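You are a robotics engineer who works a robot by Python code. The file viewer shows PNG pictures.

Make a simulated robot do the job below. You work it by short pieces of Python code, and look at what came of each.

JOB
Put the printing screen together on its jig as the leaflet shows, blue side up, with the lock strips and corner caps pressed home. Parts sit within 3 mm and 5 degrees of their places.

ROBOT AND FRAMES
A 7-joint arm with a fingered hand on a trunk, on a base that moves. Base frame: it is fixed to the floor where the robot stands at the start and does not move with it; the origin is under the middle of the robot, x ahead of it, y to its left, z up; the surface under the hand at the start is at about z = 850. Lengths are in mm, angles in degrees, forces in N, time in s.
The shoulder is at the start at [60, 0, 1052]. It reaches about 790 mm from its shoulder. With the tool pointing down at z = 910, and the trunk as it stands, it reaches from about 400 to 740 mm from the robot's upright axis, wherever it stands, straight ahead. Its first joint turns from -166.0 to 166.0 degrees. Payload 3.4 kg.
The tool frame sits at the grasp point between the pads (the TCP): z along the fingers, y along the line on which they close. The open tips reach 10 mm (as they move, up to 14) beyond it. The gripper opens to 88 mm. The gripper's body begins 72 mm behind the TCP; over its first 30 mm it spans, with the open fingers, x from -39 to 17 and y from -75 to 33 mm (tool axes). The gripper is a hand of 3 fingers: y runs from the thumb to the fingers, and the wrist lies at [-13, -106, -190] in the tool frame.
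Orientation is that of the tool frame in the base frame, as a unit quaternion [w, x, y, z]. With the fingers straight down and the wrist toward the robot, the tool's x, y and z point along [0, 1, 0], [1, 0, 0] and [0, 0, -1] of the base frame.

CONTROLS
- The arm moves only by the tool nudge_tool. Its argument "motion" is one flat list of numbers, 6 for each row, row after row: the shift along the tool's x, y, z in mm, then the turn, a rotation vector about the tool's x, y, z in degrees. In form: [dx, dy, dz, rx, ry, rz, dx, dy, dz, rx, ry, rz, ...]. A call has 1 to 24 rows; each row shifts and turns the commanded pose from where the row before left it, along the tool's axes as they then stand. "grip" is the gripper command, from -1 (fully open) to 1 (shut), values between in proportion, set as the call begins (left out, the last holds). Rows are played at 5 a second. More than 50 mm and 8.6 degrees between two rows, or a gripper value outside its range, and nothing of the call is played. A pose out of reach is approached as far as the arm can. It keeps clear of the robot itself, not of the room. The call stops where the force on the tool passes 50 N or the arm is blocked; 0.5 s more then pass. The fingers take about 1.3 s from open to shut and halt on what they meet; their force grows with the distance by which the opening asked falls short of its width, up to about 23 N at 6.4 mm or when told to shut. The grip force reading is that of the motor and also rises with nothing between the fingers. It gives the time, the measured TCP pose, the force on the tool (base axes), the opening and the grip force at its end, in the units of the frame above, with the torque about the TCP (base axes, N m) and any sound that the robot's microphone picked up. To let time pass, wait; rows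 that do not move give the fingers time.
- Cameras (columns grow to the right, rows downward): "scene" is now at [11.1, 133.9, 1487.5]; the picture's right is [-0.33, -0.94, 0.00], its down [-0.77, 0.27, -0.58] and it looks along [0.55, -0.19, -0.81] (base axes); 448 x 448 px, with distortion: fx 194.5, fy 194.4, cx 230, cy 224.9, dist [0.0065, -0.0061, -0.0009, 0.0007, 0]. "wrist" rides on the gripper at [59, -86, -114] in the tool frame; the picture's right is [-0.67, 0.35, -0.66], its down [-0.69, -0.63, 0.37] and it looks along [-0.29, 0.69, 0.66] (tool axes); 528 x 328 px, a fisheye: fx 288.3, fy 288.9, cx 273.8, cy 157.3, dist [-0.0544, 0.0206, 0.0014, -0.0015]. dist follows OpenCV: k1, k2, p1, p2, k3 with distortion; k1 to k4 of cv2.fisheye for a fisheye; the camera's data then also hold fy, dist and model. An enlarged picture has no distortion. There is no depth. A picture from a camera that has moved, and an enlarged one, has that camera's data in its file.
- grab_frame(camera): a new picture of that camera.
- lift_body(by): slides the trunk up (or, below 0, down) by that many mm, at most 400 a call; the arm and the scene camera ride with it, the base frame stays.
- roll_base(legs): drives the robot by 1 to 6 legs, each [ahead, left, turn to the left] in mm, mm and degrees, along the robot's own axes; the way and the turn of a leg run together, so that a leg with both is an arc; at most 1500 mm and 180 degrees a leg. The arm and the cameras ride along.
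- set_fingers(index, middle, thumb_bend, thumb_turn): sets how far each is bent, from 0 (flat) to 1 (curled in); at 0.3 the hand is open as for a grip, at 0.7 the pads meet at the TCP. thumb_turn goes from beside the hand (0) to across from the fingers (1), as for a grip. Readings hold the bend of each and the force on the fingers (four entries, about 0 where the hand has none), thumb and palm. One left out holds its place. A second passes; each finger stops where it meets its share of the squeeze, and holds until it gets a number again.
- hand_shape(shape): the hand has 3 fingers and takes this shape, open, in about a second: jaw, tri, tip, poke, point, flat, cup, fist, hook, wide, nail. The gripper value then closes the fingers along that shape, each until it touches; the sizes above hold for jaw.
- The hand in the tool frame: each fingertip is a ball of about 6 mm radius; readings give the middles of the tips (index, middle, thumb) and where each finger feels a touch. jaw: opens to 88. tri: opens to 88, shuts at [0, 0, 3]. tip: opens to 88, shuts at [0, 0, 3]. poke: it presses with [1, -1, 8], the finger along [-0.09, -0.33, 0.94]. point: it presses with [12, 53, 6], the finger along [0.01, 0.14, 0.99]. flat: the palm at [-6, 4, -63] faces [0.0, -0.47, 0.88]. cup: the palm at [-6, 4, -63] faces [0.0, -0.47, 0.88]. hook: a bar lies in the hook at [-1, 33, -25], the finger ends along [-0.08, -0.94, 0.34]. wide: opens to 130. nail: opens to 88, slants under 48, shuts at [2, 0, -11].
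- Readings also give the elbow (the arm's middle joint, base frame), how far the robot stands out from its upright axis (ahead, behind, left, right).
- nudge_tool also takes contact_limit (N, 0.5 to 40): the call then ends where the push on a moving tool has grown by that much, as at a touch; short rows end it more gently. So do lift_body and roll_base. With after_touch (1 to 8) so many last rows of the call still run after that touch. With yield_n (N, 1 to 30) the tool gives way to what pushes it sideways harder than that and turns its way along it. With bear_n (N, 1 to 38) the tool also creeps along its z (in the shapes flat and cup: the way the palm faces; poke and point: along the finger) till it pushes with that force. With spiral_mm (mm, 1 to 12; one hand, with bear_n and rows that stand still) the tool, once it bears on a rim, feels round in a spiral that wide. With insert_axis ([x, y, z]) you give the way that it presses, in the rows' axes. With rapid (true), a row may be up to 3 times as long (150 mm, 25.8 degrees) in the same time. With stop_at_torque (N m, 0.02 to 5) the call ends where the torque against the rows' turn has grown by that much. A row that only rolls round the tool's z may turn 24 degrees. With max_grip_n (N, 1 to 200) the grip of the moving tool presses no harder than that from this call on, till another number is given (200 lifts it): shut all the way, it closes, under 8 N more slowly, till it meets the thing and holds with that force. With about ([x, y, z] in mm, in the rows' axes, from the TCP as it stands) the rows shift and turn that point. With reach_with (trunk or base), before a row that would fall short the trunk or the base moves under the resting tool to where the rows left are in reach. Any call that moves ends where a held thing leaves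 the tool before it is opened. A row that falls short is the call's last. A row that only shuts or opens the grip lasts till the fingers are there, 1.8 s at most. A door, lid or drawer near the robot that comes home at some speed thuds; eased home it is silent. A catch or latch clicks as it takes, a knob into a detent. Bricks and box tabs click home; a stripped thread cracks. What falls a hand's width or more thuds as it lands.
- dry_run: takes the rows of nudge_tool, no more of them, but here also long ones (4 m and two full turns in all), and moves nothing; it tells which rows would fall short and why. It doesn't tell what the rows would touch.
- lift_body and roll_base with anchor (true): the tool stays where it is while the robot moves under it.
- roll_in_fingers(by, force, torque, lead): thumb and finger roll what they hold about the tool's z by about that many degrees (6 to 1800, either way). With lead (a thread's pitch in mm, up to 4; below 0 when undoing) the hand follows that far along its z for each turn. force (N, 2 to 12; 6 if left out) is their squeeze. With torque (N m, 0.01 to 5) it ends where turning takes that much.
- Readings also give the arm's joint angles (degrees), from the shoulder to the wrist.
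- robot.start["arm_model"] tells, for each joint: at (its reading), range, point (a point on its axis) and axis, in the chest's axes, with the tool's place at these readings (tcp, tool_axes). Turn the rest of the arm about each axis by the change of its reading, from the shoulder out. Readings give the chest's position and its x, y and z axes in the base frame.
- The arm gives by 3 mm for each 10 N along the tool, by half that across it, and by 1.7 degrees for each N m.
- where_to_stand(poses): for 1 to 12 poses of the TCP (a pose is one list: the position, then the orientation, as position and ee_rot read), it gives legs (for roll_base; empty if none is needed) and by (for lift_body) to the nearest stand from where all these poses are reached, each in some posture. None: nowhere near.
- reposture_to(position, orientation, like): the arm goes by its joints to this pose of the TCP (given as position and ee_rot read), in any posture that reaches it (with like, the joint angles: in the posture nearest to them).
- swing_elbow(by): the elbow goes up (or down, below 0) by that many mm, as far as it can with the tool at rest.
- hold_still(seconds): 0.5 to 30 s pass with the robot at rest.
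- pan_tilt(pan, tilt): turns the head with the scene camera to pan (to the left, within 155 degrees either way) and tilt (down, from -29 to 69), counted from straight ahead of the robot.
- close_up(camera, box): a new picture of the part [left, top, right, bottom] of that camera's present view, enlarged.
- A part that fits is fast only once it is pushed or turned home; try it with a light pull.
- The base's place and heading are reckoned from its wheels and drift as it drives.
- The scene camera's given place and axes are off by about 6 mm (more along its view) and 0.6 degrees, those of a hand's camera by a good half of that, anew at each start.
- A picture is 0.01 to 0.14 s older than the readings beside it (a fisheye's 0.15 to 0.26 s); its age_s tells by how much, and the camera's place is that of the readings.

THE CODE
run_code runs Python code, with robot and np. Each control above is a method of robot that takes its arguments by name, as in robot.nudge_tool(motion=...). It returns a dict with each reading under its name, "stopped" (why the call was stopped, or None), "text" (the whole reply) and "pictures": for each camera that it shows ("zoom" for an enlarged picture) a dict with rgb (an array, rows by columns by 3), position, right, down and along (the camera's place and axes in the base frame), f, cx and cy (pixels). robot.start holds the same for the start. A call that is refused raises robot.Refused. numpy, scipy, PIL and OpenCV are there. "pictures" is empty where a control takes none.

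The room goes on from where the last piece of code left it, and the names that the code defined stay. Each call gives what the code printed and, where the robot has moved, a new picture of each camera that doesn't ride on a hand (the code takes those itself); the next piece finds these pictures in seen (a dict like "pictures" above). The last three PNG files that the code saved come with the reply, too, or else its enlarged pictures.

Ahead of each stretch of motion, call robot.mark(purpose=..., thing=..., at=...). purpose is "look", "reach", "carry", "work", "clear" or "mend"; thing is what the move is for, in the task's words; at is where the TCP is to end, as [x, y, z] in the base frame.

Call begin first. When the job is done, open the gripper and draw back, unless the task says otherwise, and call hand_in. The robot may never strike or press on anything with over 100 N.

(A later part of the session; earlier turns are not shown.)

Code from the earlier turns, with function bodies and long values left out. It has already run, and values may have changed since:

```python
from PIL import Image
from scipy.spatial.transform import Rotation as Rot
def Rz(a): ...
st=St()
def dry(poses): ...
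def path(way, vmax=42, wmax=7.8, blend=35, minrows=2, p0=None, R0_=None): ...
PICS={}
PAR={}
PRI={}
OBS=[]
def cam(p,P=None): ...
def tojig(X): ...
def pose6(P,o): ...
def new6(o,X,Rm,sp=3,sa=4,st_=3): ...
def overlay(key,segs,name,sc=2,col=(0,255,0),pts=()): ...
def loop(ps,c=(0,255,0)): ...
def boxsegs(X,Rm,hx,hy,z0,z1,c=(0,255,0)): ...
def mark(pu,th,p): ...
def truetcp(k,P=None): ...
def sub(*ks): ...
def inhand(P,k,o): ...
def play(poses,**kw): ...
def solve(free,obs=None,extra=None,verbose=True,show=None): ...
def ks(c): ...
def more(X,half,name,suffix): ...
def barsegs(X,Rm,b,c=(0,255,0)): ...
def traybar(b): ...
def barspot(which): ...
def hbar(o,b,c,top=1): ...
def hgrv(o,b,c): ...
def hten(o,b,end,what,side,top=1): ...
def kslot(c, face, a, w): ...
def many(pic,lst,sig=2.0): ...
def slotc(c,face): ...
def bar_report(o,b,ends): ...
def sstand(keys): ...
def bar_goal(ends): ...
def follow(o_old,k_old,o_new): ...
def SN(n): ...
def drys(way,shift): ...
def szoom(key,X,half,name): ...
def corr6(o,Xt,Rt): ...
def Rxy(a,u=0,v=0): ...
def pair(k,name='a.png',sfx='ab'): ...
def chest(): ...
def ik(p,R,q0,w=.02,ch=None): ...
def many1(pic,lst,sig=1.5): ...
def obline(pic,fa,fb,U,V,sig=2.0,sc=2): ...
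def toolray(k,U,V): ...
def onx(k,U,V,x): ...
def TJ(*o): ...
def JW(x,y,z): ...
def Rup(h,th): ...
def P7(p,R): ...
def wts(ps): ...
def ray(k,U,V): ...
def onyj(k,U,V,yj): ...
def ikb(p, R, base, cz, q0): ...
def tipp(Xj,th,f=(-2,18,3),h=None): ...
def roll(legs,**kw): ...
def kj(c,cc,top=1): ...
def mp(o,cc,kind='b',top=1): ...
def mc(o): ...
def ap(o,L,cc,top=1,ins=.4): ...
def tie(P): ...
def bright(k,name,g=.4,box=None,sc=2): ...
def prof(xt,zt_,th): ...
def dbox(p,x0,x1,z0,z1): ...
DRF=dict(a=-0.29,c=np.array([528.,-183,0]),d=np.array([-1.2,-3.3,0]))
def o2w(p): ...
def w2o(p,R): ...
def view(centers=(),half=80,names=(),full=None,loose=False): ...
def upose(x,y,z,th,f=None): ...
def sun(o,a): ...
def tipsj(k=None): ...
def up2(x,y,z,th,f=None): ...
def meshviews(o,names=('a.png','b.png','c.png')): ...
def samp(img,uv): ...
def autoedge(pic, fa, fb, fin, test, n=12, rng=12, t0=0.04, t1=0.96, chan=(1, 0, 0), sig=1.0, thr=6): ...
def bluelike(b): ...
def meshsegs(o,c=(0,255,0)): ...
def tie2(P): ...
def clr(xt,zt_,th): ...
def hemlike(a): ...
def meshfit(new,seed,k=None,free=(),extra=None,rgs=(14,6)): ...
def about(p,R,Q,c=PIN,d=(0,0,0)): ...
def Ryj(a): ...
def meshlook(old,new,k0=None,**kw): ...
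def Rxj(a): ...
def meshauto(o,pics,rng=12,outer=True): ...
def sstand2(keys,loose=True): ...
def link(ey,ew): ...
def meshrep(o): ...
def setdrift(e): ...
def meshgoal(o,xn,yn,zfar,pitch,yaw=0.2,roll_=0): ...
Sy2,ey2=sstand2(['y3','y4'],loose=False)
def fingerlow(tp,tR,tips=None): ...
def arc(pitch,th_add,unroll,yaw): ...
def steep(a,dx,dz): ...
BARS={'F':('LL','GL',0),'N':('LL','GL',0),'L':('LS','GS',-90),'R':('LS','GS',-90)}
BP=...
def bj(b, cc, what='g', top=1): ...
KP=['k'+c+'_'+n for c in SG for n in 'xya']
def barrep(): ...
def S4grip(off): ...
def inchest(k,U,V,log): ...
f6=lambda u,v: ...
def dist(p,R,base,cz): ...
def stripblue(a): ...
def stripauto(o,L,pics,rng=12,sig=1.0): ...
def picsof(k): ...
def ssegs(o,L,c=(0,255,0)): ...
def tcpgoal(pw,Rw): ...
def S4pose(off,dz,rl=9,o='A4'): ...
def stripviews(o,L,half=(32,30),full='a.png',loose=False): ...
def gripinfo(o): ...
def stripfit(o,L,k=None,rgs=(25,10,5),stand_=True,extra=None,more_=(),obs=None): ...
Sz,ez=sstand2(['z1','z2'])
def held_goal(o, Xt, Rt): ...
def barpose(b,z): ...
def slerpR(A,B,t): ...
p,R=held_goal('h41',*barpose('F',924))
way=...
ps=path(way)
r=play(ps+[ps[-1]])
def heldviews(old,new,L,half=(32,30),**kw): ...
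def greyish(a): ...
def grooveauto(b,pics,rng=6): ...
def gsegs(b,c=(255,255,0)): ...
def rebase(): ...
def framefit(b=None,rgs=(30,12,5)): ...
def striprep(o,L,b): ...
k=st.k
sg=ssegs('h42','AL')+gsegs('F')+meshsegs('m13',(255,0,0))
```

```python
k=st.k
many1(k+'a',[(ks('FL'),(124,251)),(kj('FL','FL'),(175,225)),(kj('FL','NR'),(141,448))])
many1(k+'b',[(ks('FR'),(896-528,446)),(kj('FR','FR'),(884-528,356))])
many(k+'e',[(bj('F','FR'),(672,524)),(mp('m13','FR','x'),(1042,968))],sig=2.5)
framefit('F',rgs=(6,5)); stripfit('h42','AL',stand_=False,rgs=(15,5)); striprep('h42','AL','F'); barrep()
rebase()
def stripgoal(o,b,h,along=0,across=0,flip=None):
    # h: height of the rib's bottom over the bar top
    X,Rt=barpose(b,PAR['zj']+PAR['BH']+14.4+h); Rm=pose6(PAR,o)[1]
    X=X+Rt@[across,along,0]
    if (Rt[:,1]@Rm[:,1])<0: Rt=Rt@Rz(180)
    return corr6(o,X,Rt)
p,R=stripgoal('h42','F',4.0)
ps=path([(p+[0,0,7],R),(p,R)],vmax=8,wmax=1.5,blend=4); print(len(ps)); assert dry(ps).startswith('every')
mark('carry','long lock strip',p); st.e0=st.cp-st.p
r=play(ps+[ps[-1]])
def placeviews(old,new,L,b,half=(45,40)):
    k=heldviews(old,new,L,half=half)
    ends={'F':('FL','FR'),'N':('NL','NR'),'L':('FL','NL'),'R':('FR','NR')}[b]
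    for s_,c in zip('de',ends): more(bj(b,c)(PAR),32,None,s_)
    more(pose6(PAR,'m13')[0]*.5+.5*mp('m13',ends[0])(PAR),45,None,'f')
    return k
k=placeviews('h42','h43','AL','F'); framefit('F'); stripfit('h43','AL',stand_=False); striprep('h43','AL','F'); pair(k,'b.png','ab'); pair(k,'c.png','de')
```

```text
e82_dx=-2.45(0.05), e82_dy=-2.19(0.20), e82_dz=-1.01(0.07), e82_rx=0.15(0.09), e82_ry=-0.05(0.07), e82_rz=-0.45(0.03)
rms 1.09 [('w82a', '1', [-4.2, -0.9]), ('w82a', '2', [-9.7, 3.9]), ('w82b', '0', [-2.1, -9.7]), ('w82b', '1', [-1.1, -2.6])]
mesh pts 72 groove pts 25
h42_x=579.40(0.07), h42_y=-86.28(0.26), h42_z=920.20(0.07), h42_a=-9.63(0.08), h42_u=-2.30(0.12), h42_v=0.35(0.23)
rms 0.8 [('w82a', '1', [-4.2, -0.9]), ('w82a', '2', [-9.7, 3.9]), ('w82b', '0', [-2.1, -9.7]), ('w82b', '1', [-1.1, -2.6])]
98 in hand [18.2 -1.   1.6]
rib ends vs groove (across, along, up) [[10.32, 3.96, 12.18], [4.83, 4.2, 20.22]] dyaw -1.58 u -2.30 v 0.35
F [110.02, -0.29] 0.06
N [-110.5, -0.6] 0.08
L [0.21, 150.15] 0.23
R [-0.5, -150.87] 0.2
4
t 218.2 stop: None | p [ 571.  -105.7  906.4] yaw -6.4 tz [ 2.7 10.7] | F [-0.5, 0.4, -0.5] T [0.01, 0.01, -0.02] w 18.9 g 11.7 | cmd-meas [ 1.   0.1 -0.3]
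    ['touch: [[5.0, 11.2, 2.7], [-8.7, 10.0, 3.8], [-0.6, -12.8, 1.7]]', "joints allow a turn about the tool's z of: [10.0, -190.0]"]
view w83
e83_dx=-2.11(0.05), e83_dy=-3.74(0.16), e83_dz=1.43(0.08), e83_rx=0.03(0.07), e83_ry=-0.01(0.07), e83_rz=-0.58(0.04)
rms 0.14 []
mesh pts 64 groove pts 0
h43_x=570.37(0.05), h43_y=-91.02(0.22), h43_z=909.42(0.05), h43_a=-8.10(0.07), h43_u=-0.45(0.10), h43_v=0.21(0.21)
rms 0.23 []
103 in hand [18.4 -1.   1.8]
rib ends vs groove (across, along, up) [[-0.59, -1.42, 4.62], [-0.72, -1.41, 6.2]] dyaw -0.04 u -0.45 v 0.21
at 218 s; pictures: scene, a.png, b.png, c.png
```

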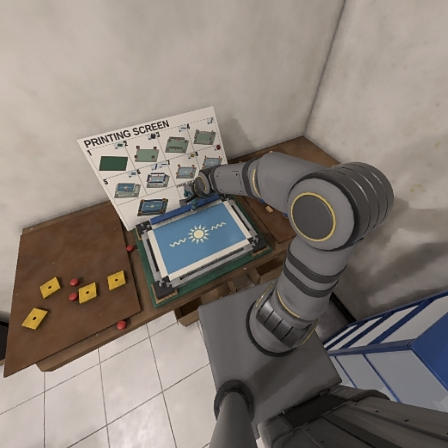

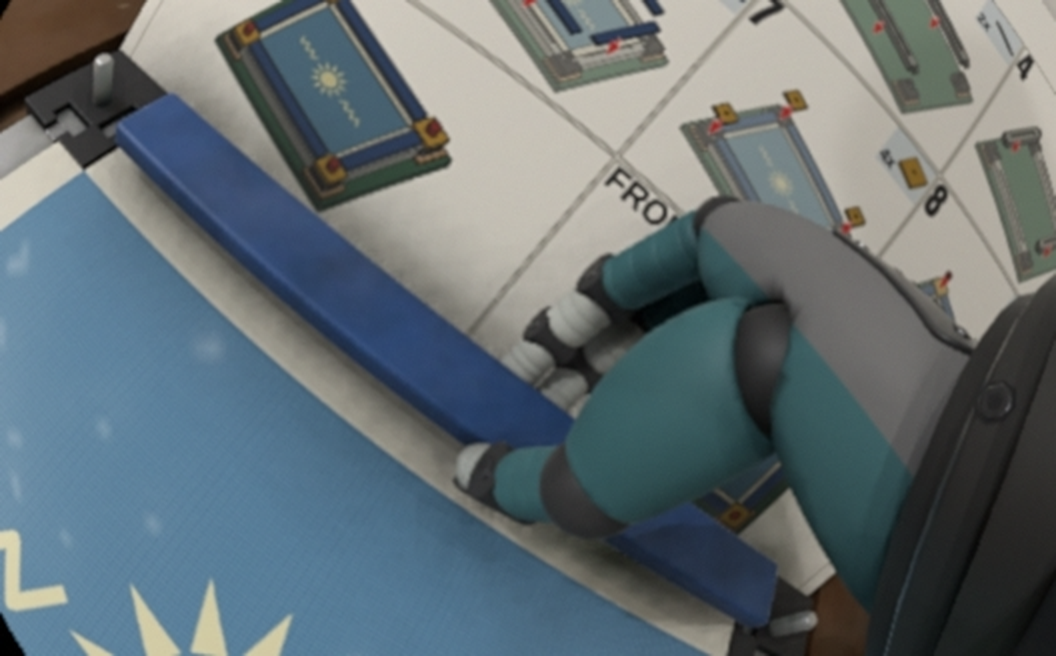

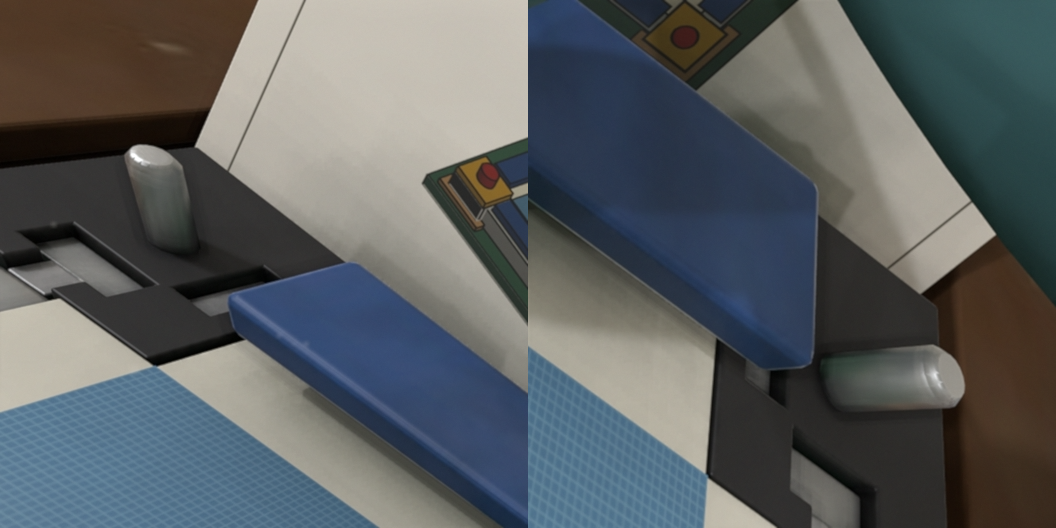

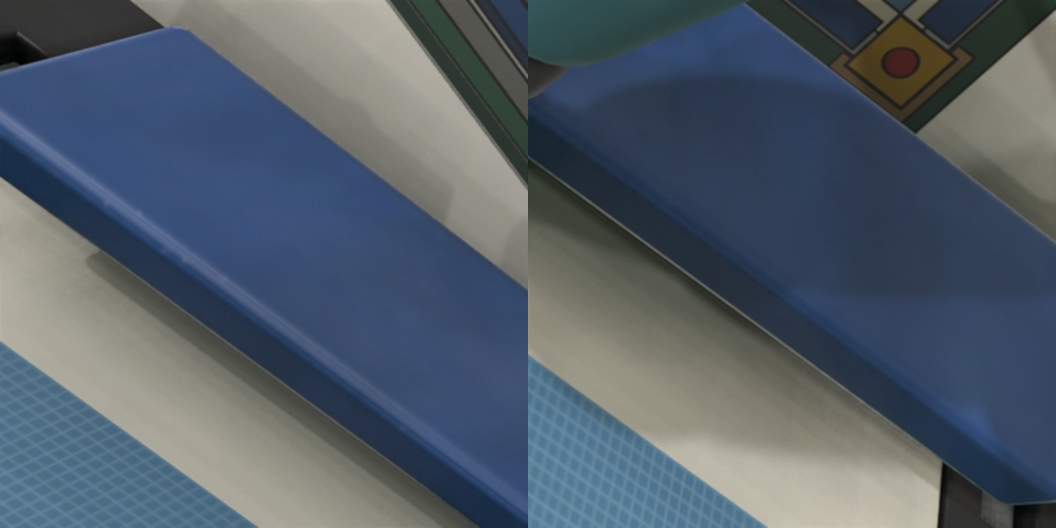

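```python
def ksegs(c,col=(255,0,255)):
    X=np.array([PAR['k'+c+'_x'],PAR['k'+c+'_y'],PAR['zj']]); s=boxsegs(X,Rz(PAR['k'+c+'_a']),PAR['ba']/2,PAR['ba']/2,PAR['bh'],PAR['bh'],col)[:4]
    for z in (0,PAR['sh']): s+=loop([X+[3.5*np.cos(a),3.5*np.sin(a),PAR['bh']+z] for a in np.linspace(0,2*np.pi,13)[:-1]],col)
    return s
k=st.k; sg=ssegs('h43','AL')+gsegs('F')+meshsegs('m13',(255,0,0))+ksegs('FL')+ksegs('FR')
overlay(k+'a',sg,'a.png');overlay(k+'b',sg,'b.png');overlay('w82b',ssegs('h42','AL')+meshsegs('m13',(255,0,0))+ksegs('FR'),'c.png')
```

```text
at 218 s; pictures: a.png, b.png, c.png
```

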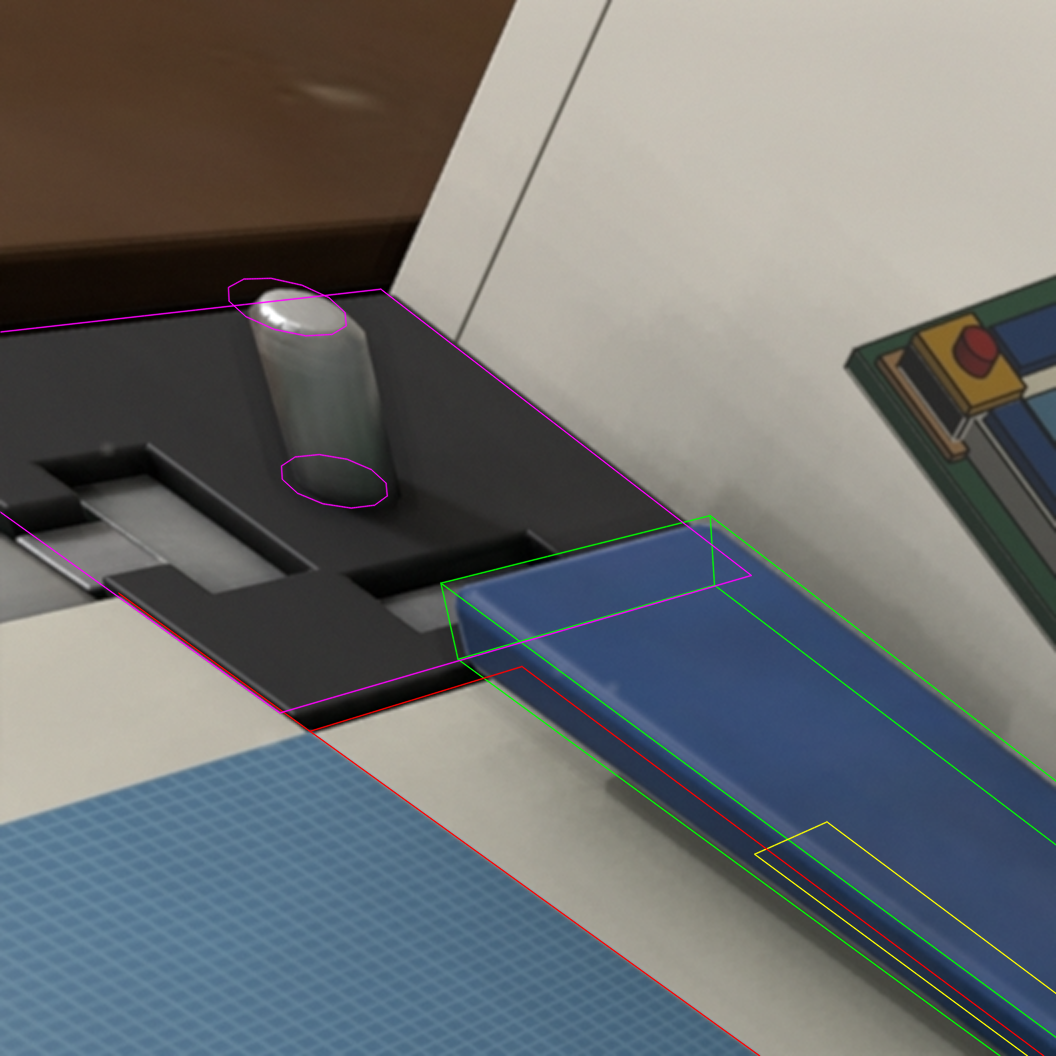

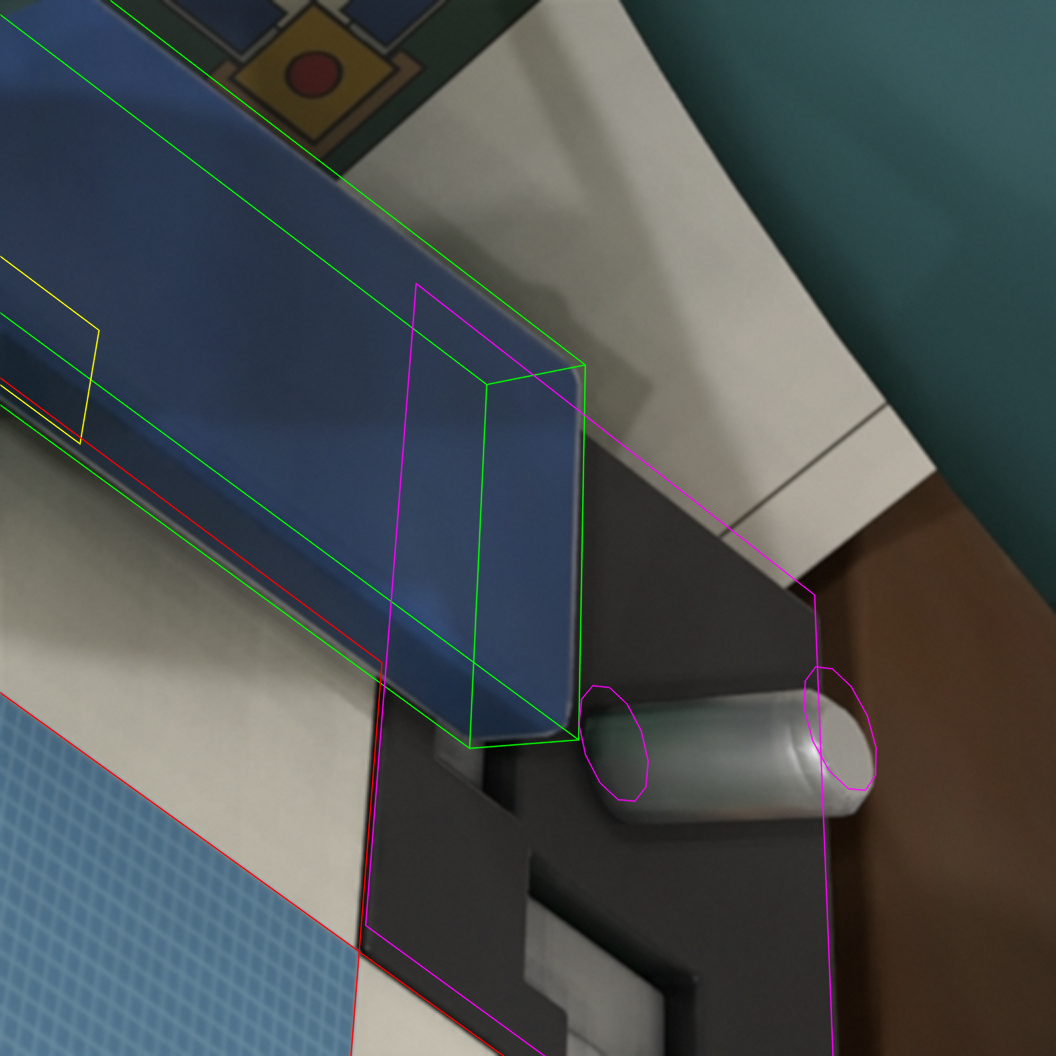

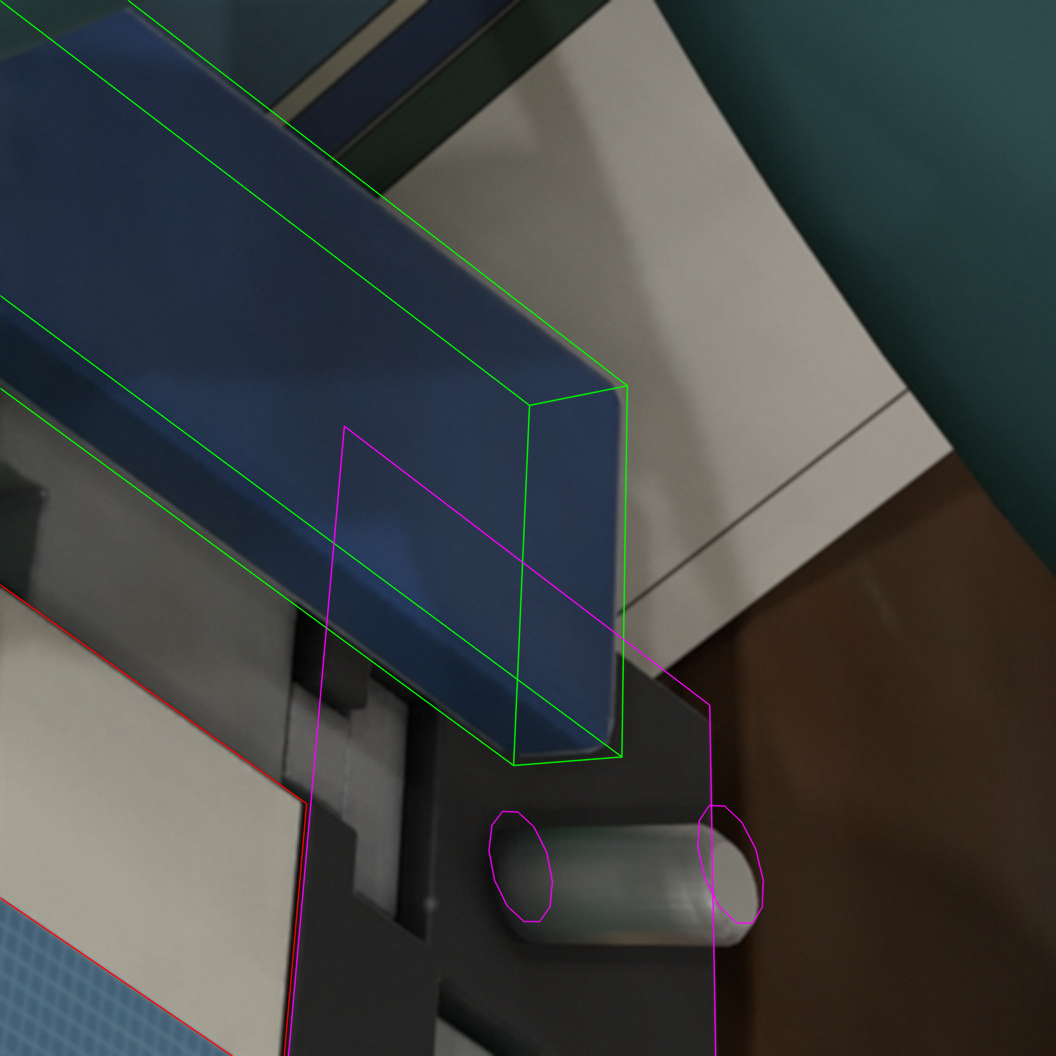

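```python
OBS[:]=[x for x in OBS if not(x[0] in('w82a','w82b') and x[5].isdigit())]
many('w83a',[(kj('FL','FL'),(391,294)),(kj('FL','NR'),(298,713)),(ks('FL'),(304,311))],sig=1.5)
many('w83b',[(kj('FR','FR'),(816,612)),(kj('FR','NL'),(363,948)),(ks('FR'),(846,747))],sig=1.5)
many('w82b',[(kj('FR','FR'),(711,719)),(ks('FR'),(731,881))],sig=1.5)
many1('w82a',[(ks('FL'),(124,251)),(kj('FL','FL'),(176,226))],sig=1.5)
for q in ('z1','z2'): meshauto('m13',[q],4,outer=False)
MM=['m13_'+n for n in 'xyzauv']
PRI['m13_u']=(0,.03);PRI['m13_v']=(0,.03);PRI['m13_z']=(891.5,.3)
for b in BARS:
    for n in 'xya': PRI['b'+b+'_'+n]=(PAR['b'+b+'_'+n],.6 if n!='a' else .3)
for n in KP: PRI[n]=(PAR[n],.4 if n[-1]!='a' else .5)
def notstrip(obs): return [x for x in obs if not x[5].startswith('autoh') and not x[5].startswith('autoA')]
FRAME_ST=SN(77)+SN(82)+SN(83)+Sz+Sy2; FRAME_K=['w77','w82','w83','z1','z2','y9','y10']
solve(FRAME_ST+MM+BP+KP+['ML','MW'],notstrip(sub(*FRAME_K)),show=SN(83)+['ML','MW']); meshrep('m13'); barrep()
stripfit('h43','AL',stand_=False,rgs=(6,5)); striprep('h43','AL','F')
print('hem edge to groove inner edge',[round(float(tojig(bj('F',a)(PAR))[0]-tojig(mp('m13',b,'x')(PAR))[0]),2) for a,b in (('NL','FL'),('NR','FR'))])
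```

```text
e83_dx=-1.86(0.24), e83_dy=-3.33(0.26), e83_dz=1.41(0.11), e83_rx=0.02(0.06), e83_ry=-0.03(0.07), e83_rz=-0.37(0.05), ML=254.36(0.31), MW=174.19(0.29)
rms 0.4 [('w77a', '1', [1.7, 2.3]), ('w77b', '3', [-0.8, -3.2]), ('w82a', '0', [5.5, 0.5])]
centre [  1.   -0.5 891.8] yaw 0.05 roll 0.00 pitch -0.03
  NL notch [-86.2 126.6 890.2] block corner [-88.7 128.  892.3]
  FL notch [ 88.  126.8 890.3] block corner [ 88.1 128.3 892.3]
  FR notch [  88.2 -127.6  890.2] block corner [  88.5 -127.8  892.3]
  NR notch [ -86.  -127.7  890.2] block corner [ -88.5 -128.7  892.3]
F [110.14, 0.04] 0.26
N [-110.46, -0.52] 0.17
L [-0.01, 150.28] 0.36
R [-0.12, -150.91] 0.3
h43_x=570.55(0.05), h43_y=-90.58(0.22), h43_z=909.39(0.05), h43_a=-7.90(0.07), h43_u=-0.47(0.10), h43_v=0.20(0.21)
rms 0.27 []
102 in hand [18.4 -1.   1.8]
rib ends vs groove (across, along, up) [[-0.6, -1.3, 4.55], [-0.71, -1.29, 6.21]] dyaw -0.03 u -0.47 v 0.20
hem edge to groove inner edge [0.22, 0.91]
at 218 s; pictures: none, as the robot has not moved
```

```python
rebase(); setdrift(st.e)
ps=[stripgoal('h43','F',h,across=.12) for h in (4.5,3.2,2,1,0,-1,-2,-2.8)]; assert dry(ps).startswith('every')
mark('carry','long lock strip',ps[-1][0]); st.e0=st.cp-st.p
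r=play(ps+[ps[-1]],contact_limit=4)
k=placeviews('h43','h44','AL','F'); framefit(None); stripfit('h44','AL',stand_=False); striprep('h44','AL','F'); pair(k,'b.png','ab')
```

```text
t 219.9 stop: stopped in row 6: the force on the tool changed by as much as was asked; the commanded pose now lies on the row's line, as far along as the tool got | p [ 571.9 -105.1  903.3] yaw -6.3 tz [ 3.  11.1] | F [-1.3, -1.0, 1.7] T [0.01, 0.04, -0.01] w 17.8 g 11.6 | cmd-meas [ 0.4 -0.5  1.2]
    ['touch: [[6.4, 11.4, 2.9], [-9.3, 9.9, 3.6], [0.0, -13.2, 3.2]]', "joints allow a turn about the tool's z of: [10.0, -190.0]", "stopped in row 6: the force on the tool changed by as much as was asked; the commanded pose now lies on the row's line, as far along as the tool got"]
view w84
e84_dx=-1.61(0.05), e84_dy=-2.84(0.15), e84_dz=-1.14(0.08), e84_rx=0.00(0.07), e84_ry=-0.00(0.07), e84_rz=-0.37(0.03)
rms 0.09 []
mesh pts 63 groove pts 0
h44_x=571.84(0.05), h44_y=-88.98(0.24), h44_z=903.91(0.05), h44_a=-7.71(0.08), h44_u=-1.40(0.11), h44_v=0.71(0.22)
rms 0.22 []
98 in hand [18.6 -1.1  2.4]
rib ends vs groove (across, along, up) [[-0.01, 0.21, -2.54], [0.56, 0.27, 2.35]] dyaw 0.15 u -1.40 v 0.71
at 220 s; pictures: scene, a.png, b.png
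```

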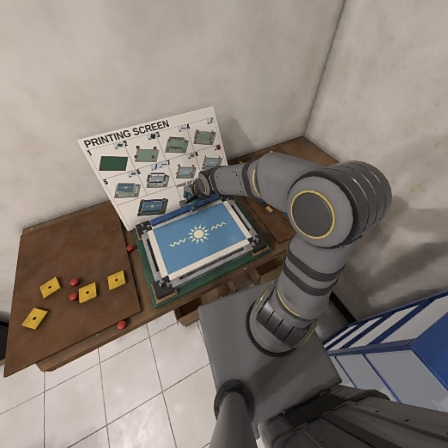

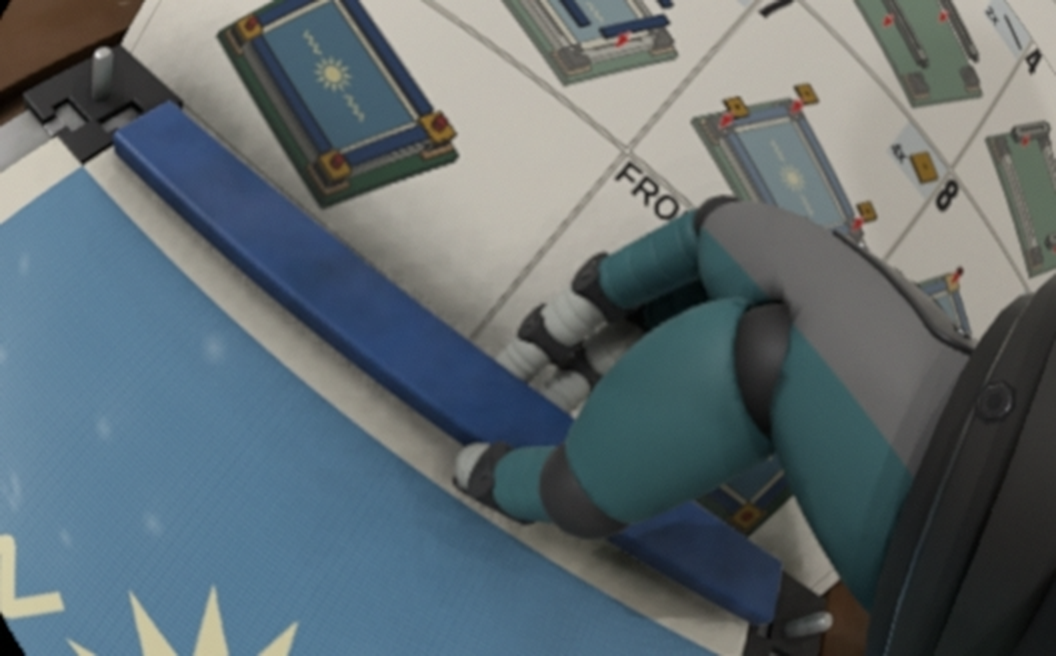

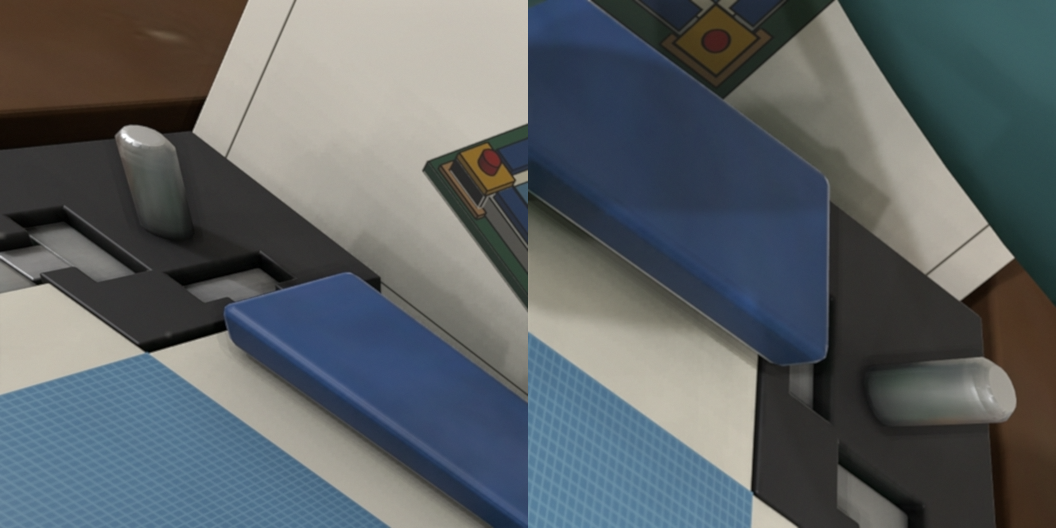

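```python
print('table corner',TJ(('w78',118,27),('x1',657,192),('M1',636,124)))
rebase()
X,Rt=barpose('F',0); 
def nudge_strip(dx,dyaw,du,zs,o,b):
    X,Rm=pose6(PAR,o); Rt=barpose(b,0)[1]; out=[]
    for i,z in enumerate(zs):
        f=min(1,(i+1)/2); Q=Rz(dyaw*f)@Rot.from_rotvec(Rt[:,0]*du*f,degrees=True).as_matrix()
        out.append(corr6(o,X+Rt[:,0]*dx*f+[0,0,z],Q@Rm))
    return out
ps=nudge_strip(-.7,-.15,.6,(0,-.4,-1.2,-2,-2.8,-3.4),'h44','F'); assert dry(ps).startswith('every')
st.e0=st.cp-st.p
r=play(ps+[ps[-1]],contact_limit=7)
k=placeviews('h44','h45','AL','F'); framefit(None); stripfit('h45','AL',stand_=False); striprep('h45','AL','F'); pair(k,'b.png','ab')
```

```text
table corner (array([ 353.2, -730.2,  840.9]), array([2.9, 2.6, 0.8]))
t 221.9 stop: stopped in row 7: the force on the tool changed by as much as was asked; the commanded pose now lies on the row's line, as far along as the tool got | p [ 571.4 -105.6  903.4] yaw -6.4 tz [ 3.2 11.5] | F [-0.1, 0.3, 0.6] T [0.02, 0.05, -0.02] w 17.8 g 11.7 | cmd-meas [ 0.5  1.3 -4.4]
    ['touch: [[5.9, 11.3, 2.9], [-10.4, 9.7, 3.0], [0.0, -14.7, 3.7]]', "joints allow a turn about the tool's z of: [10.0, -190.0]", "stopped in row 7: the force on the tool changed by as much as was asked; the commanded pose now lies on the row's line, as far along as the tool got"]
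view w85
e85_dx=-1.29(0.05), e85_dy=-2.35(0.15), e85_dz=-0.21(0.08), e85_rx=0.01(0.07), e85_ry=-0.00(0.07), e85_rz=-0.39(0.03)
rms 0.12 []
mesh pts 63 groove pts 0
h45_x=571.48(0.05), h45_y=-89.59(0.25), h45_z=903.95(0.05), h45_a=-8.03(0.08), h45_u=-1.37(0.11), h45_v=0.60(0.22)
rms 0.23 []
99 in hand [18.7 -0.9  2.6]
rib ends vs groove (across, along, up) [[0.31, -0.44, -2.45], [-0.24, -0.38, 2.34]] dyaw -0.16 u -1.37 v 0.60
at 222 s; pictures: scene, a.png, b.png
```

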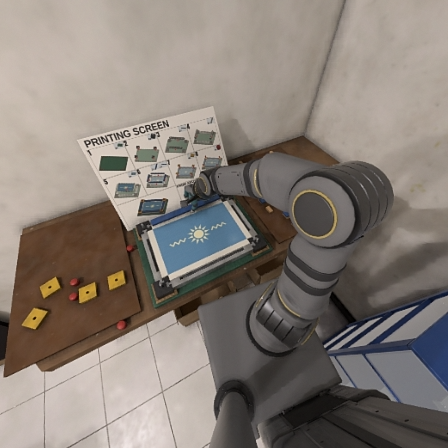

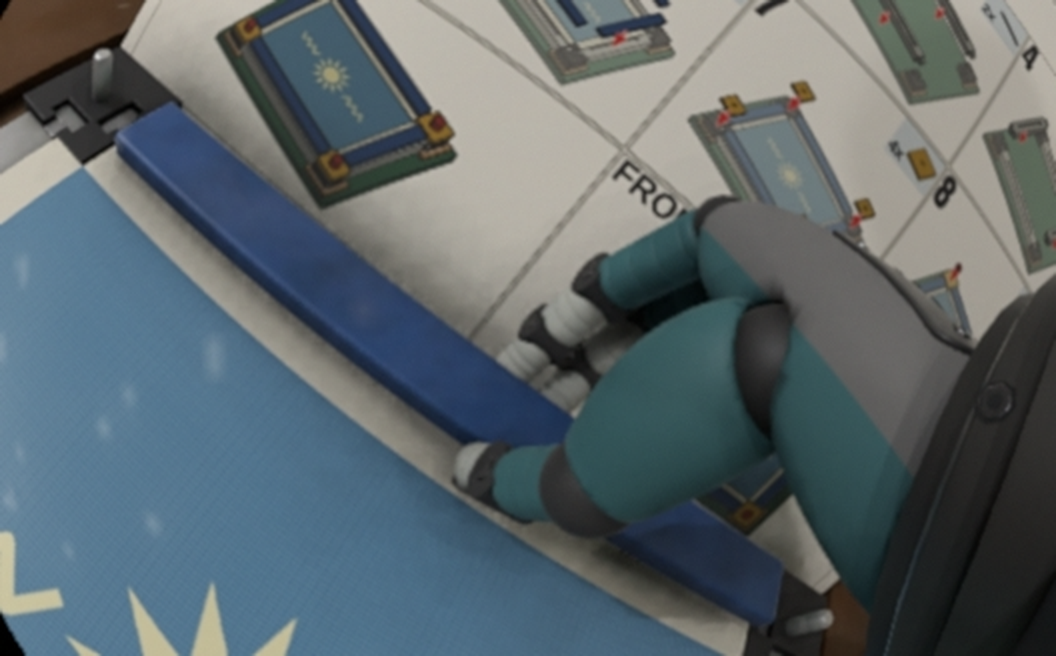

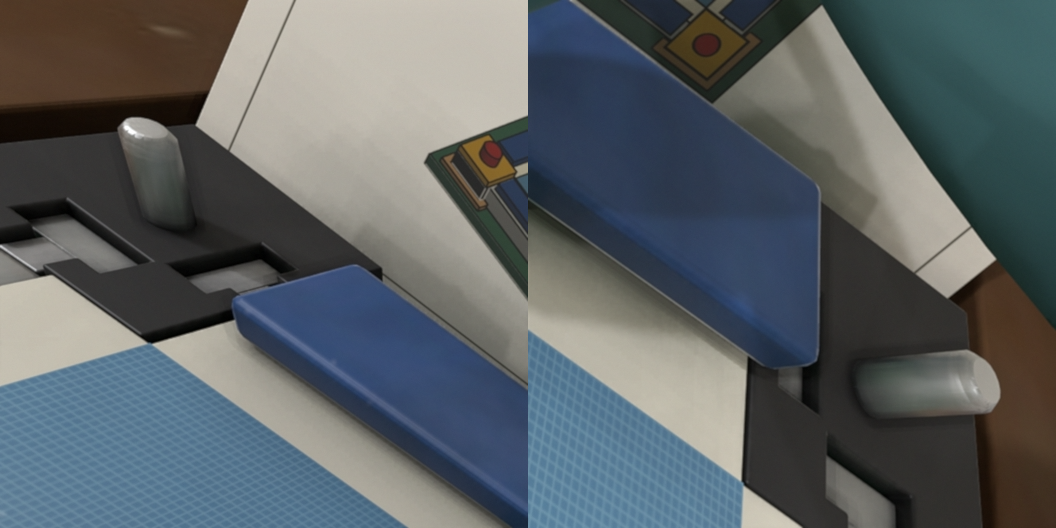

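```python
def crop(k,box,name,g=.45,sc=6):
    a=(np.asarray(PICS[k]['rgb'])/255.)**g*255; im=Image.fromarray(a.astype('uint8')).crop(box); im.resize((im.width*sc,im.height*sc),Image.BICUBIC).save(name)
crop('w15b',(390,190,528,340),'a.png',sc=7); crop('w4b',(280,170,400,310),'b.png',sc=7); bright('w82d','c.png',.5)
```

```text
at 222 s; pictures: a.png, b.png, c.png
```

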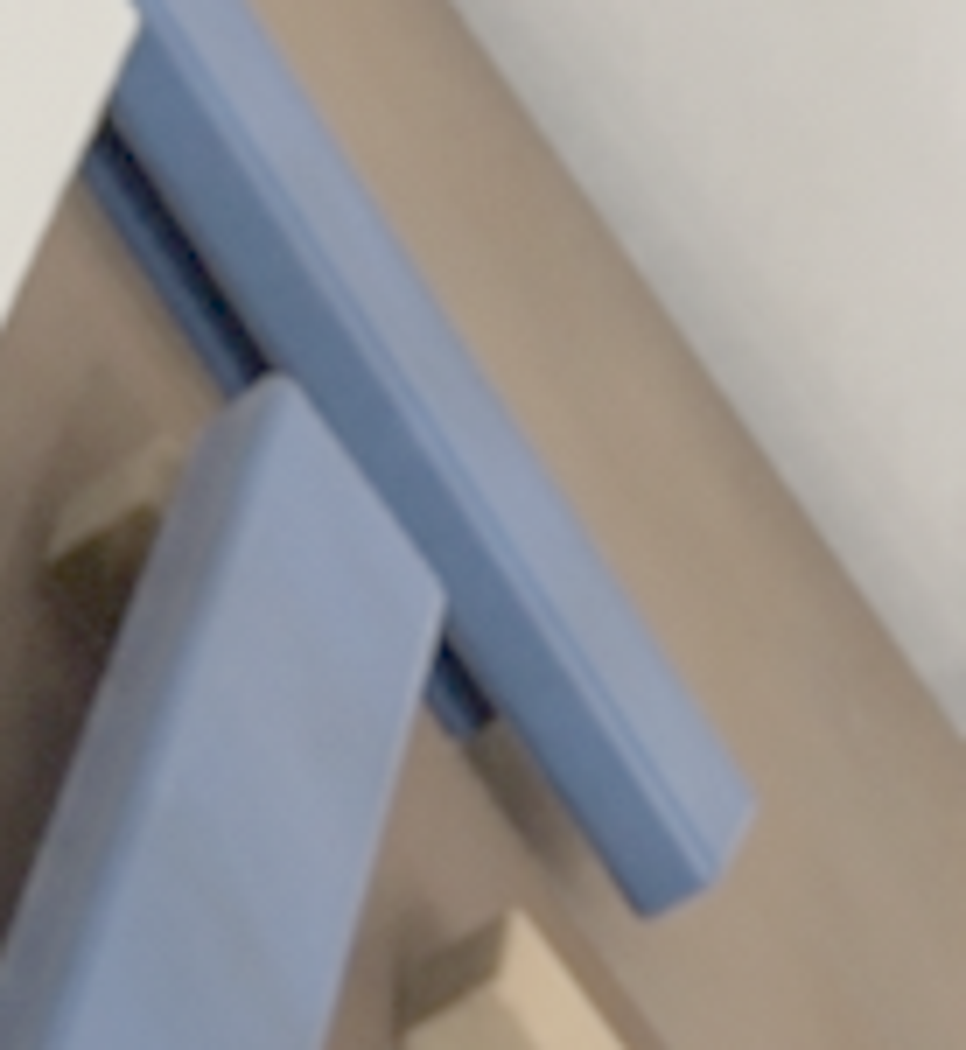

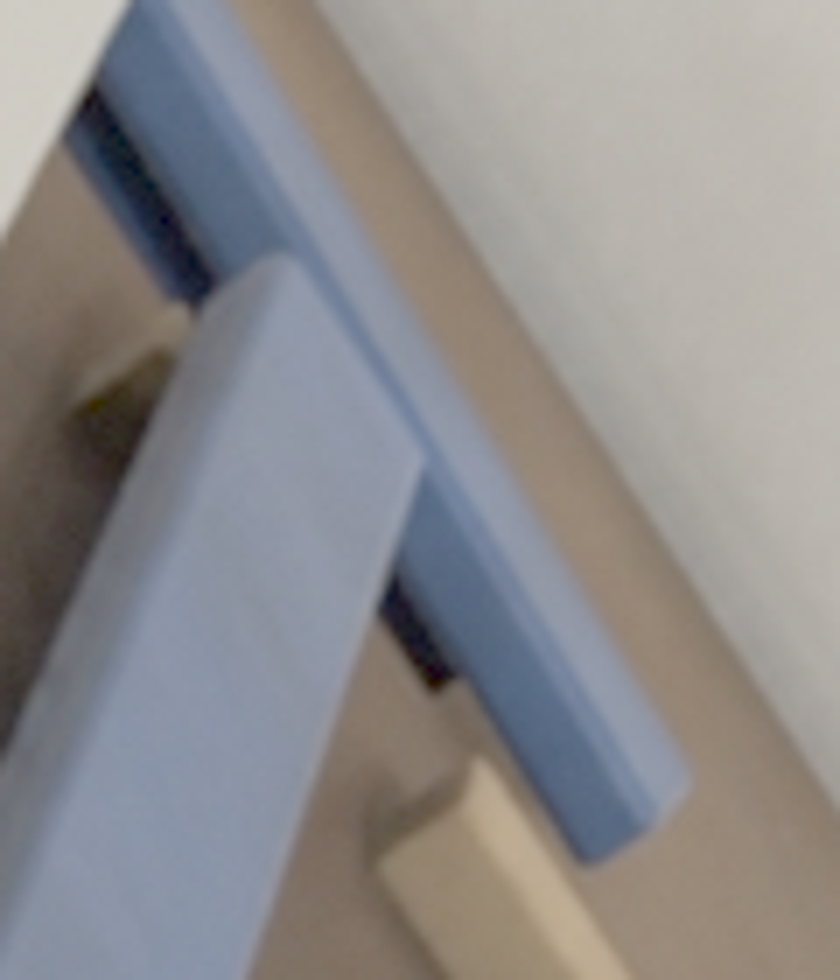

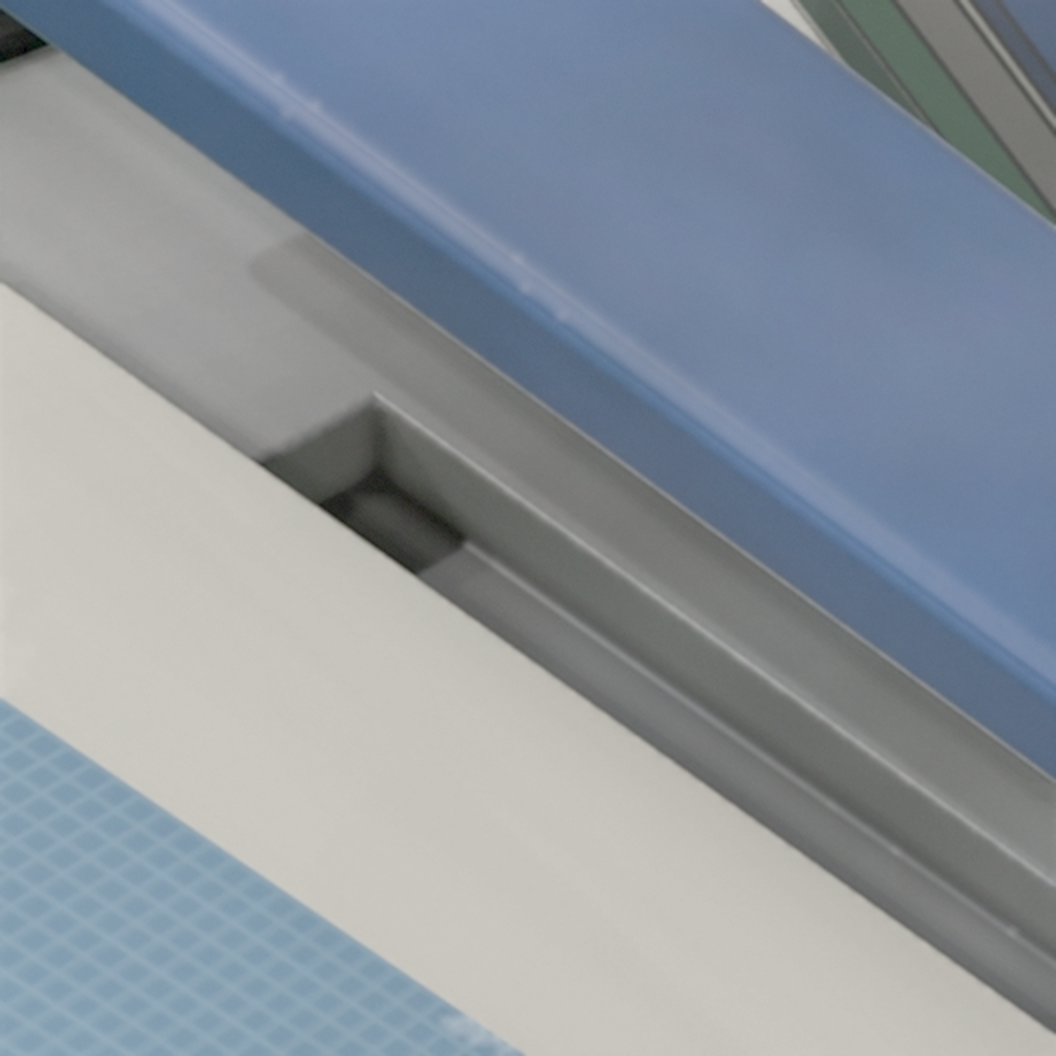

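```python
def onplane(k,u,v,X,Rm,ax,val):
    c=cam(PICS[k]); o=Rm.T@(c['position']-X); d=Rm.T@ray(c,u,v); return (o+d*(val-o[ax])/d[ax]).round(2)
X,Rm=pose6(PAR,'A4')
f=lambda u,v:(390+(u+.5)/7-.5,190+(v+.5)/7-.5)
for nm,uv in [('rib end bottom',(453,742)),('rib end top vis',(495,716)),('rib bottom',(80,182)),('rib bottom',(232,395))]: print(nm,onplane('w15b',*f(*uv),X,Rm,0,-3.5))
for nm,uv in [('plate end bottom',(645,918)),('plate bottom',(115,110))]: print(nm,onplane('w15b',*f(*uv),X,Rm,0,-11.4))
g=lambda u,v:(280+(u+.5)/7-.5,170+(v+.5)/7-.5)
for nm,uv in [('rib end',(437,692)),('rib end',(462,678)),('rib bottom',(65,145)),('rib bottom',(170,300))]: print(nm,onplane('w4b',*g(*uv),X,Rm,0,-3.5))
print('plate end bottom',onplane('w4b',*g(592,868),X,Rm,0,-11.4))
Xb,Rb=barpose('F',PAR['zj']+PAR['BH'])
for nm,uv in [('top corner',(376,397)),('floor corner',(378,478)),('inner line',(467,542)),('inner line',(1012,935))]: print(nm,onplane('w82d',(uv[0]+.5)/2-.5,(uv[1]+.5)/2-.5,Xb,Rb,0,4.0))
bright('w57b','a.png',.45); bright('w77c','b.png',.5); bright('w82e','c.png',.45)
```

```text
rib end bottom [  -3.5 -100.7  -16. ]
rib end top vis [  -3.5 -100.7  -11.5]
rib bottom [ -3.5 -37.7 -16.7]
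rib bottom [ -3.5 -61.9 -15.7]
plate end bottom [ -11.4 -123.2   -7.6]
plate bottom [-11.4 -34.1  -8.3]
rib end [ -3.5 -99.8 -13.7]
rib end [  -3.5 -100.1  -11.1]
rib bottom [ -3.5 -34.2 -16.7]
rib bottom [ -3.5 -52.6 -15.9]
plate end bottom [ -11.4 -122.7   -8.2]
top corner [  4.  101.7   0.1]
floor corner [  4.  101.4  -7.2]
inner line [ 4.  95.8 -7.2]
inner line [ 4.  59.  -7.5]
at 222 s; pictures: a.png, b.png, c.png
```

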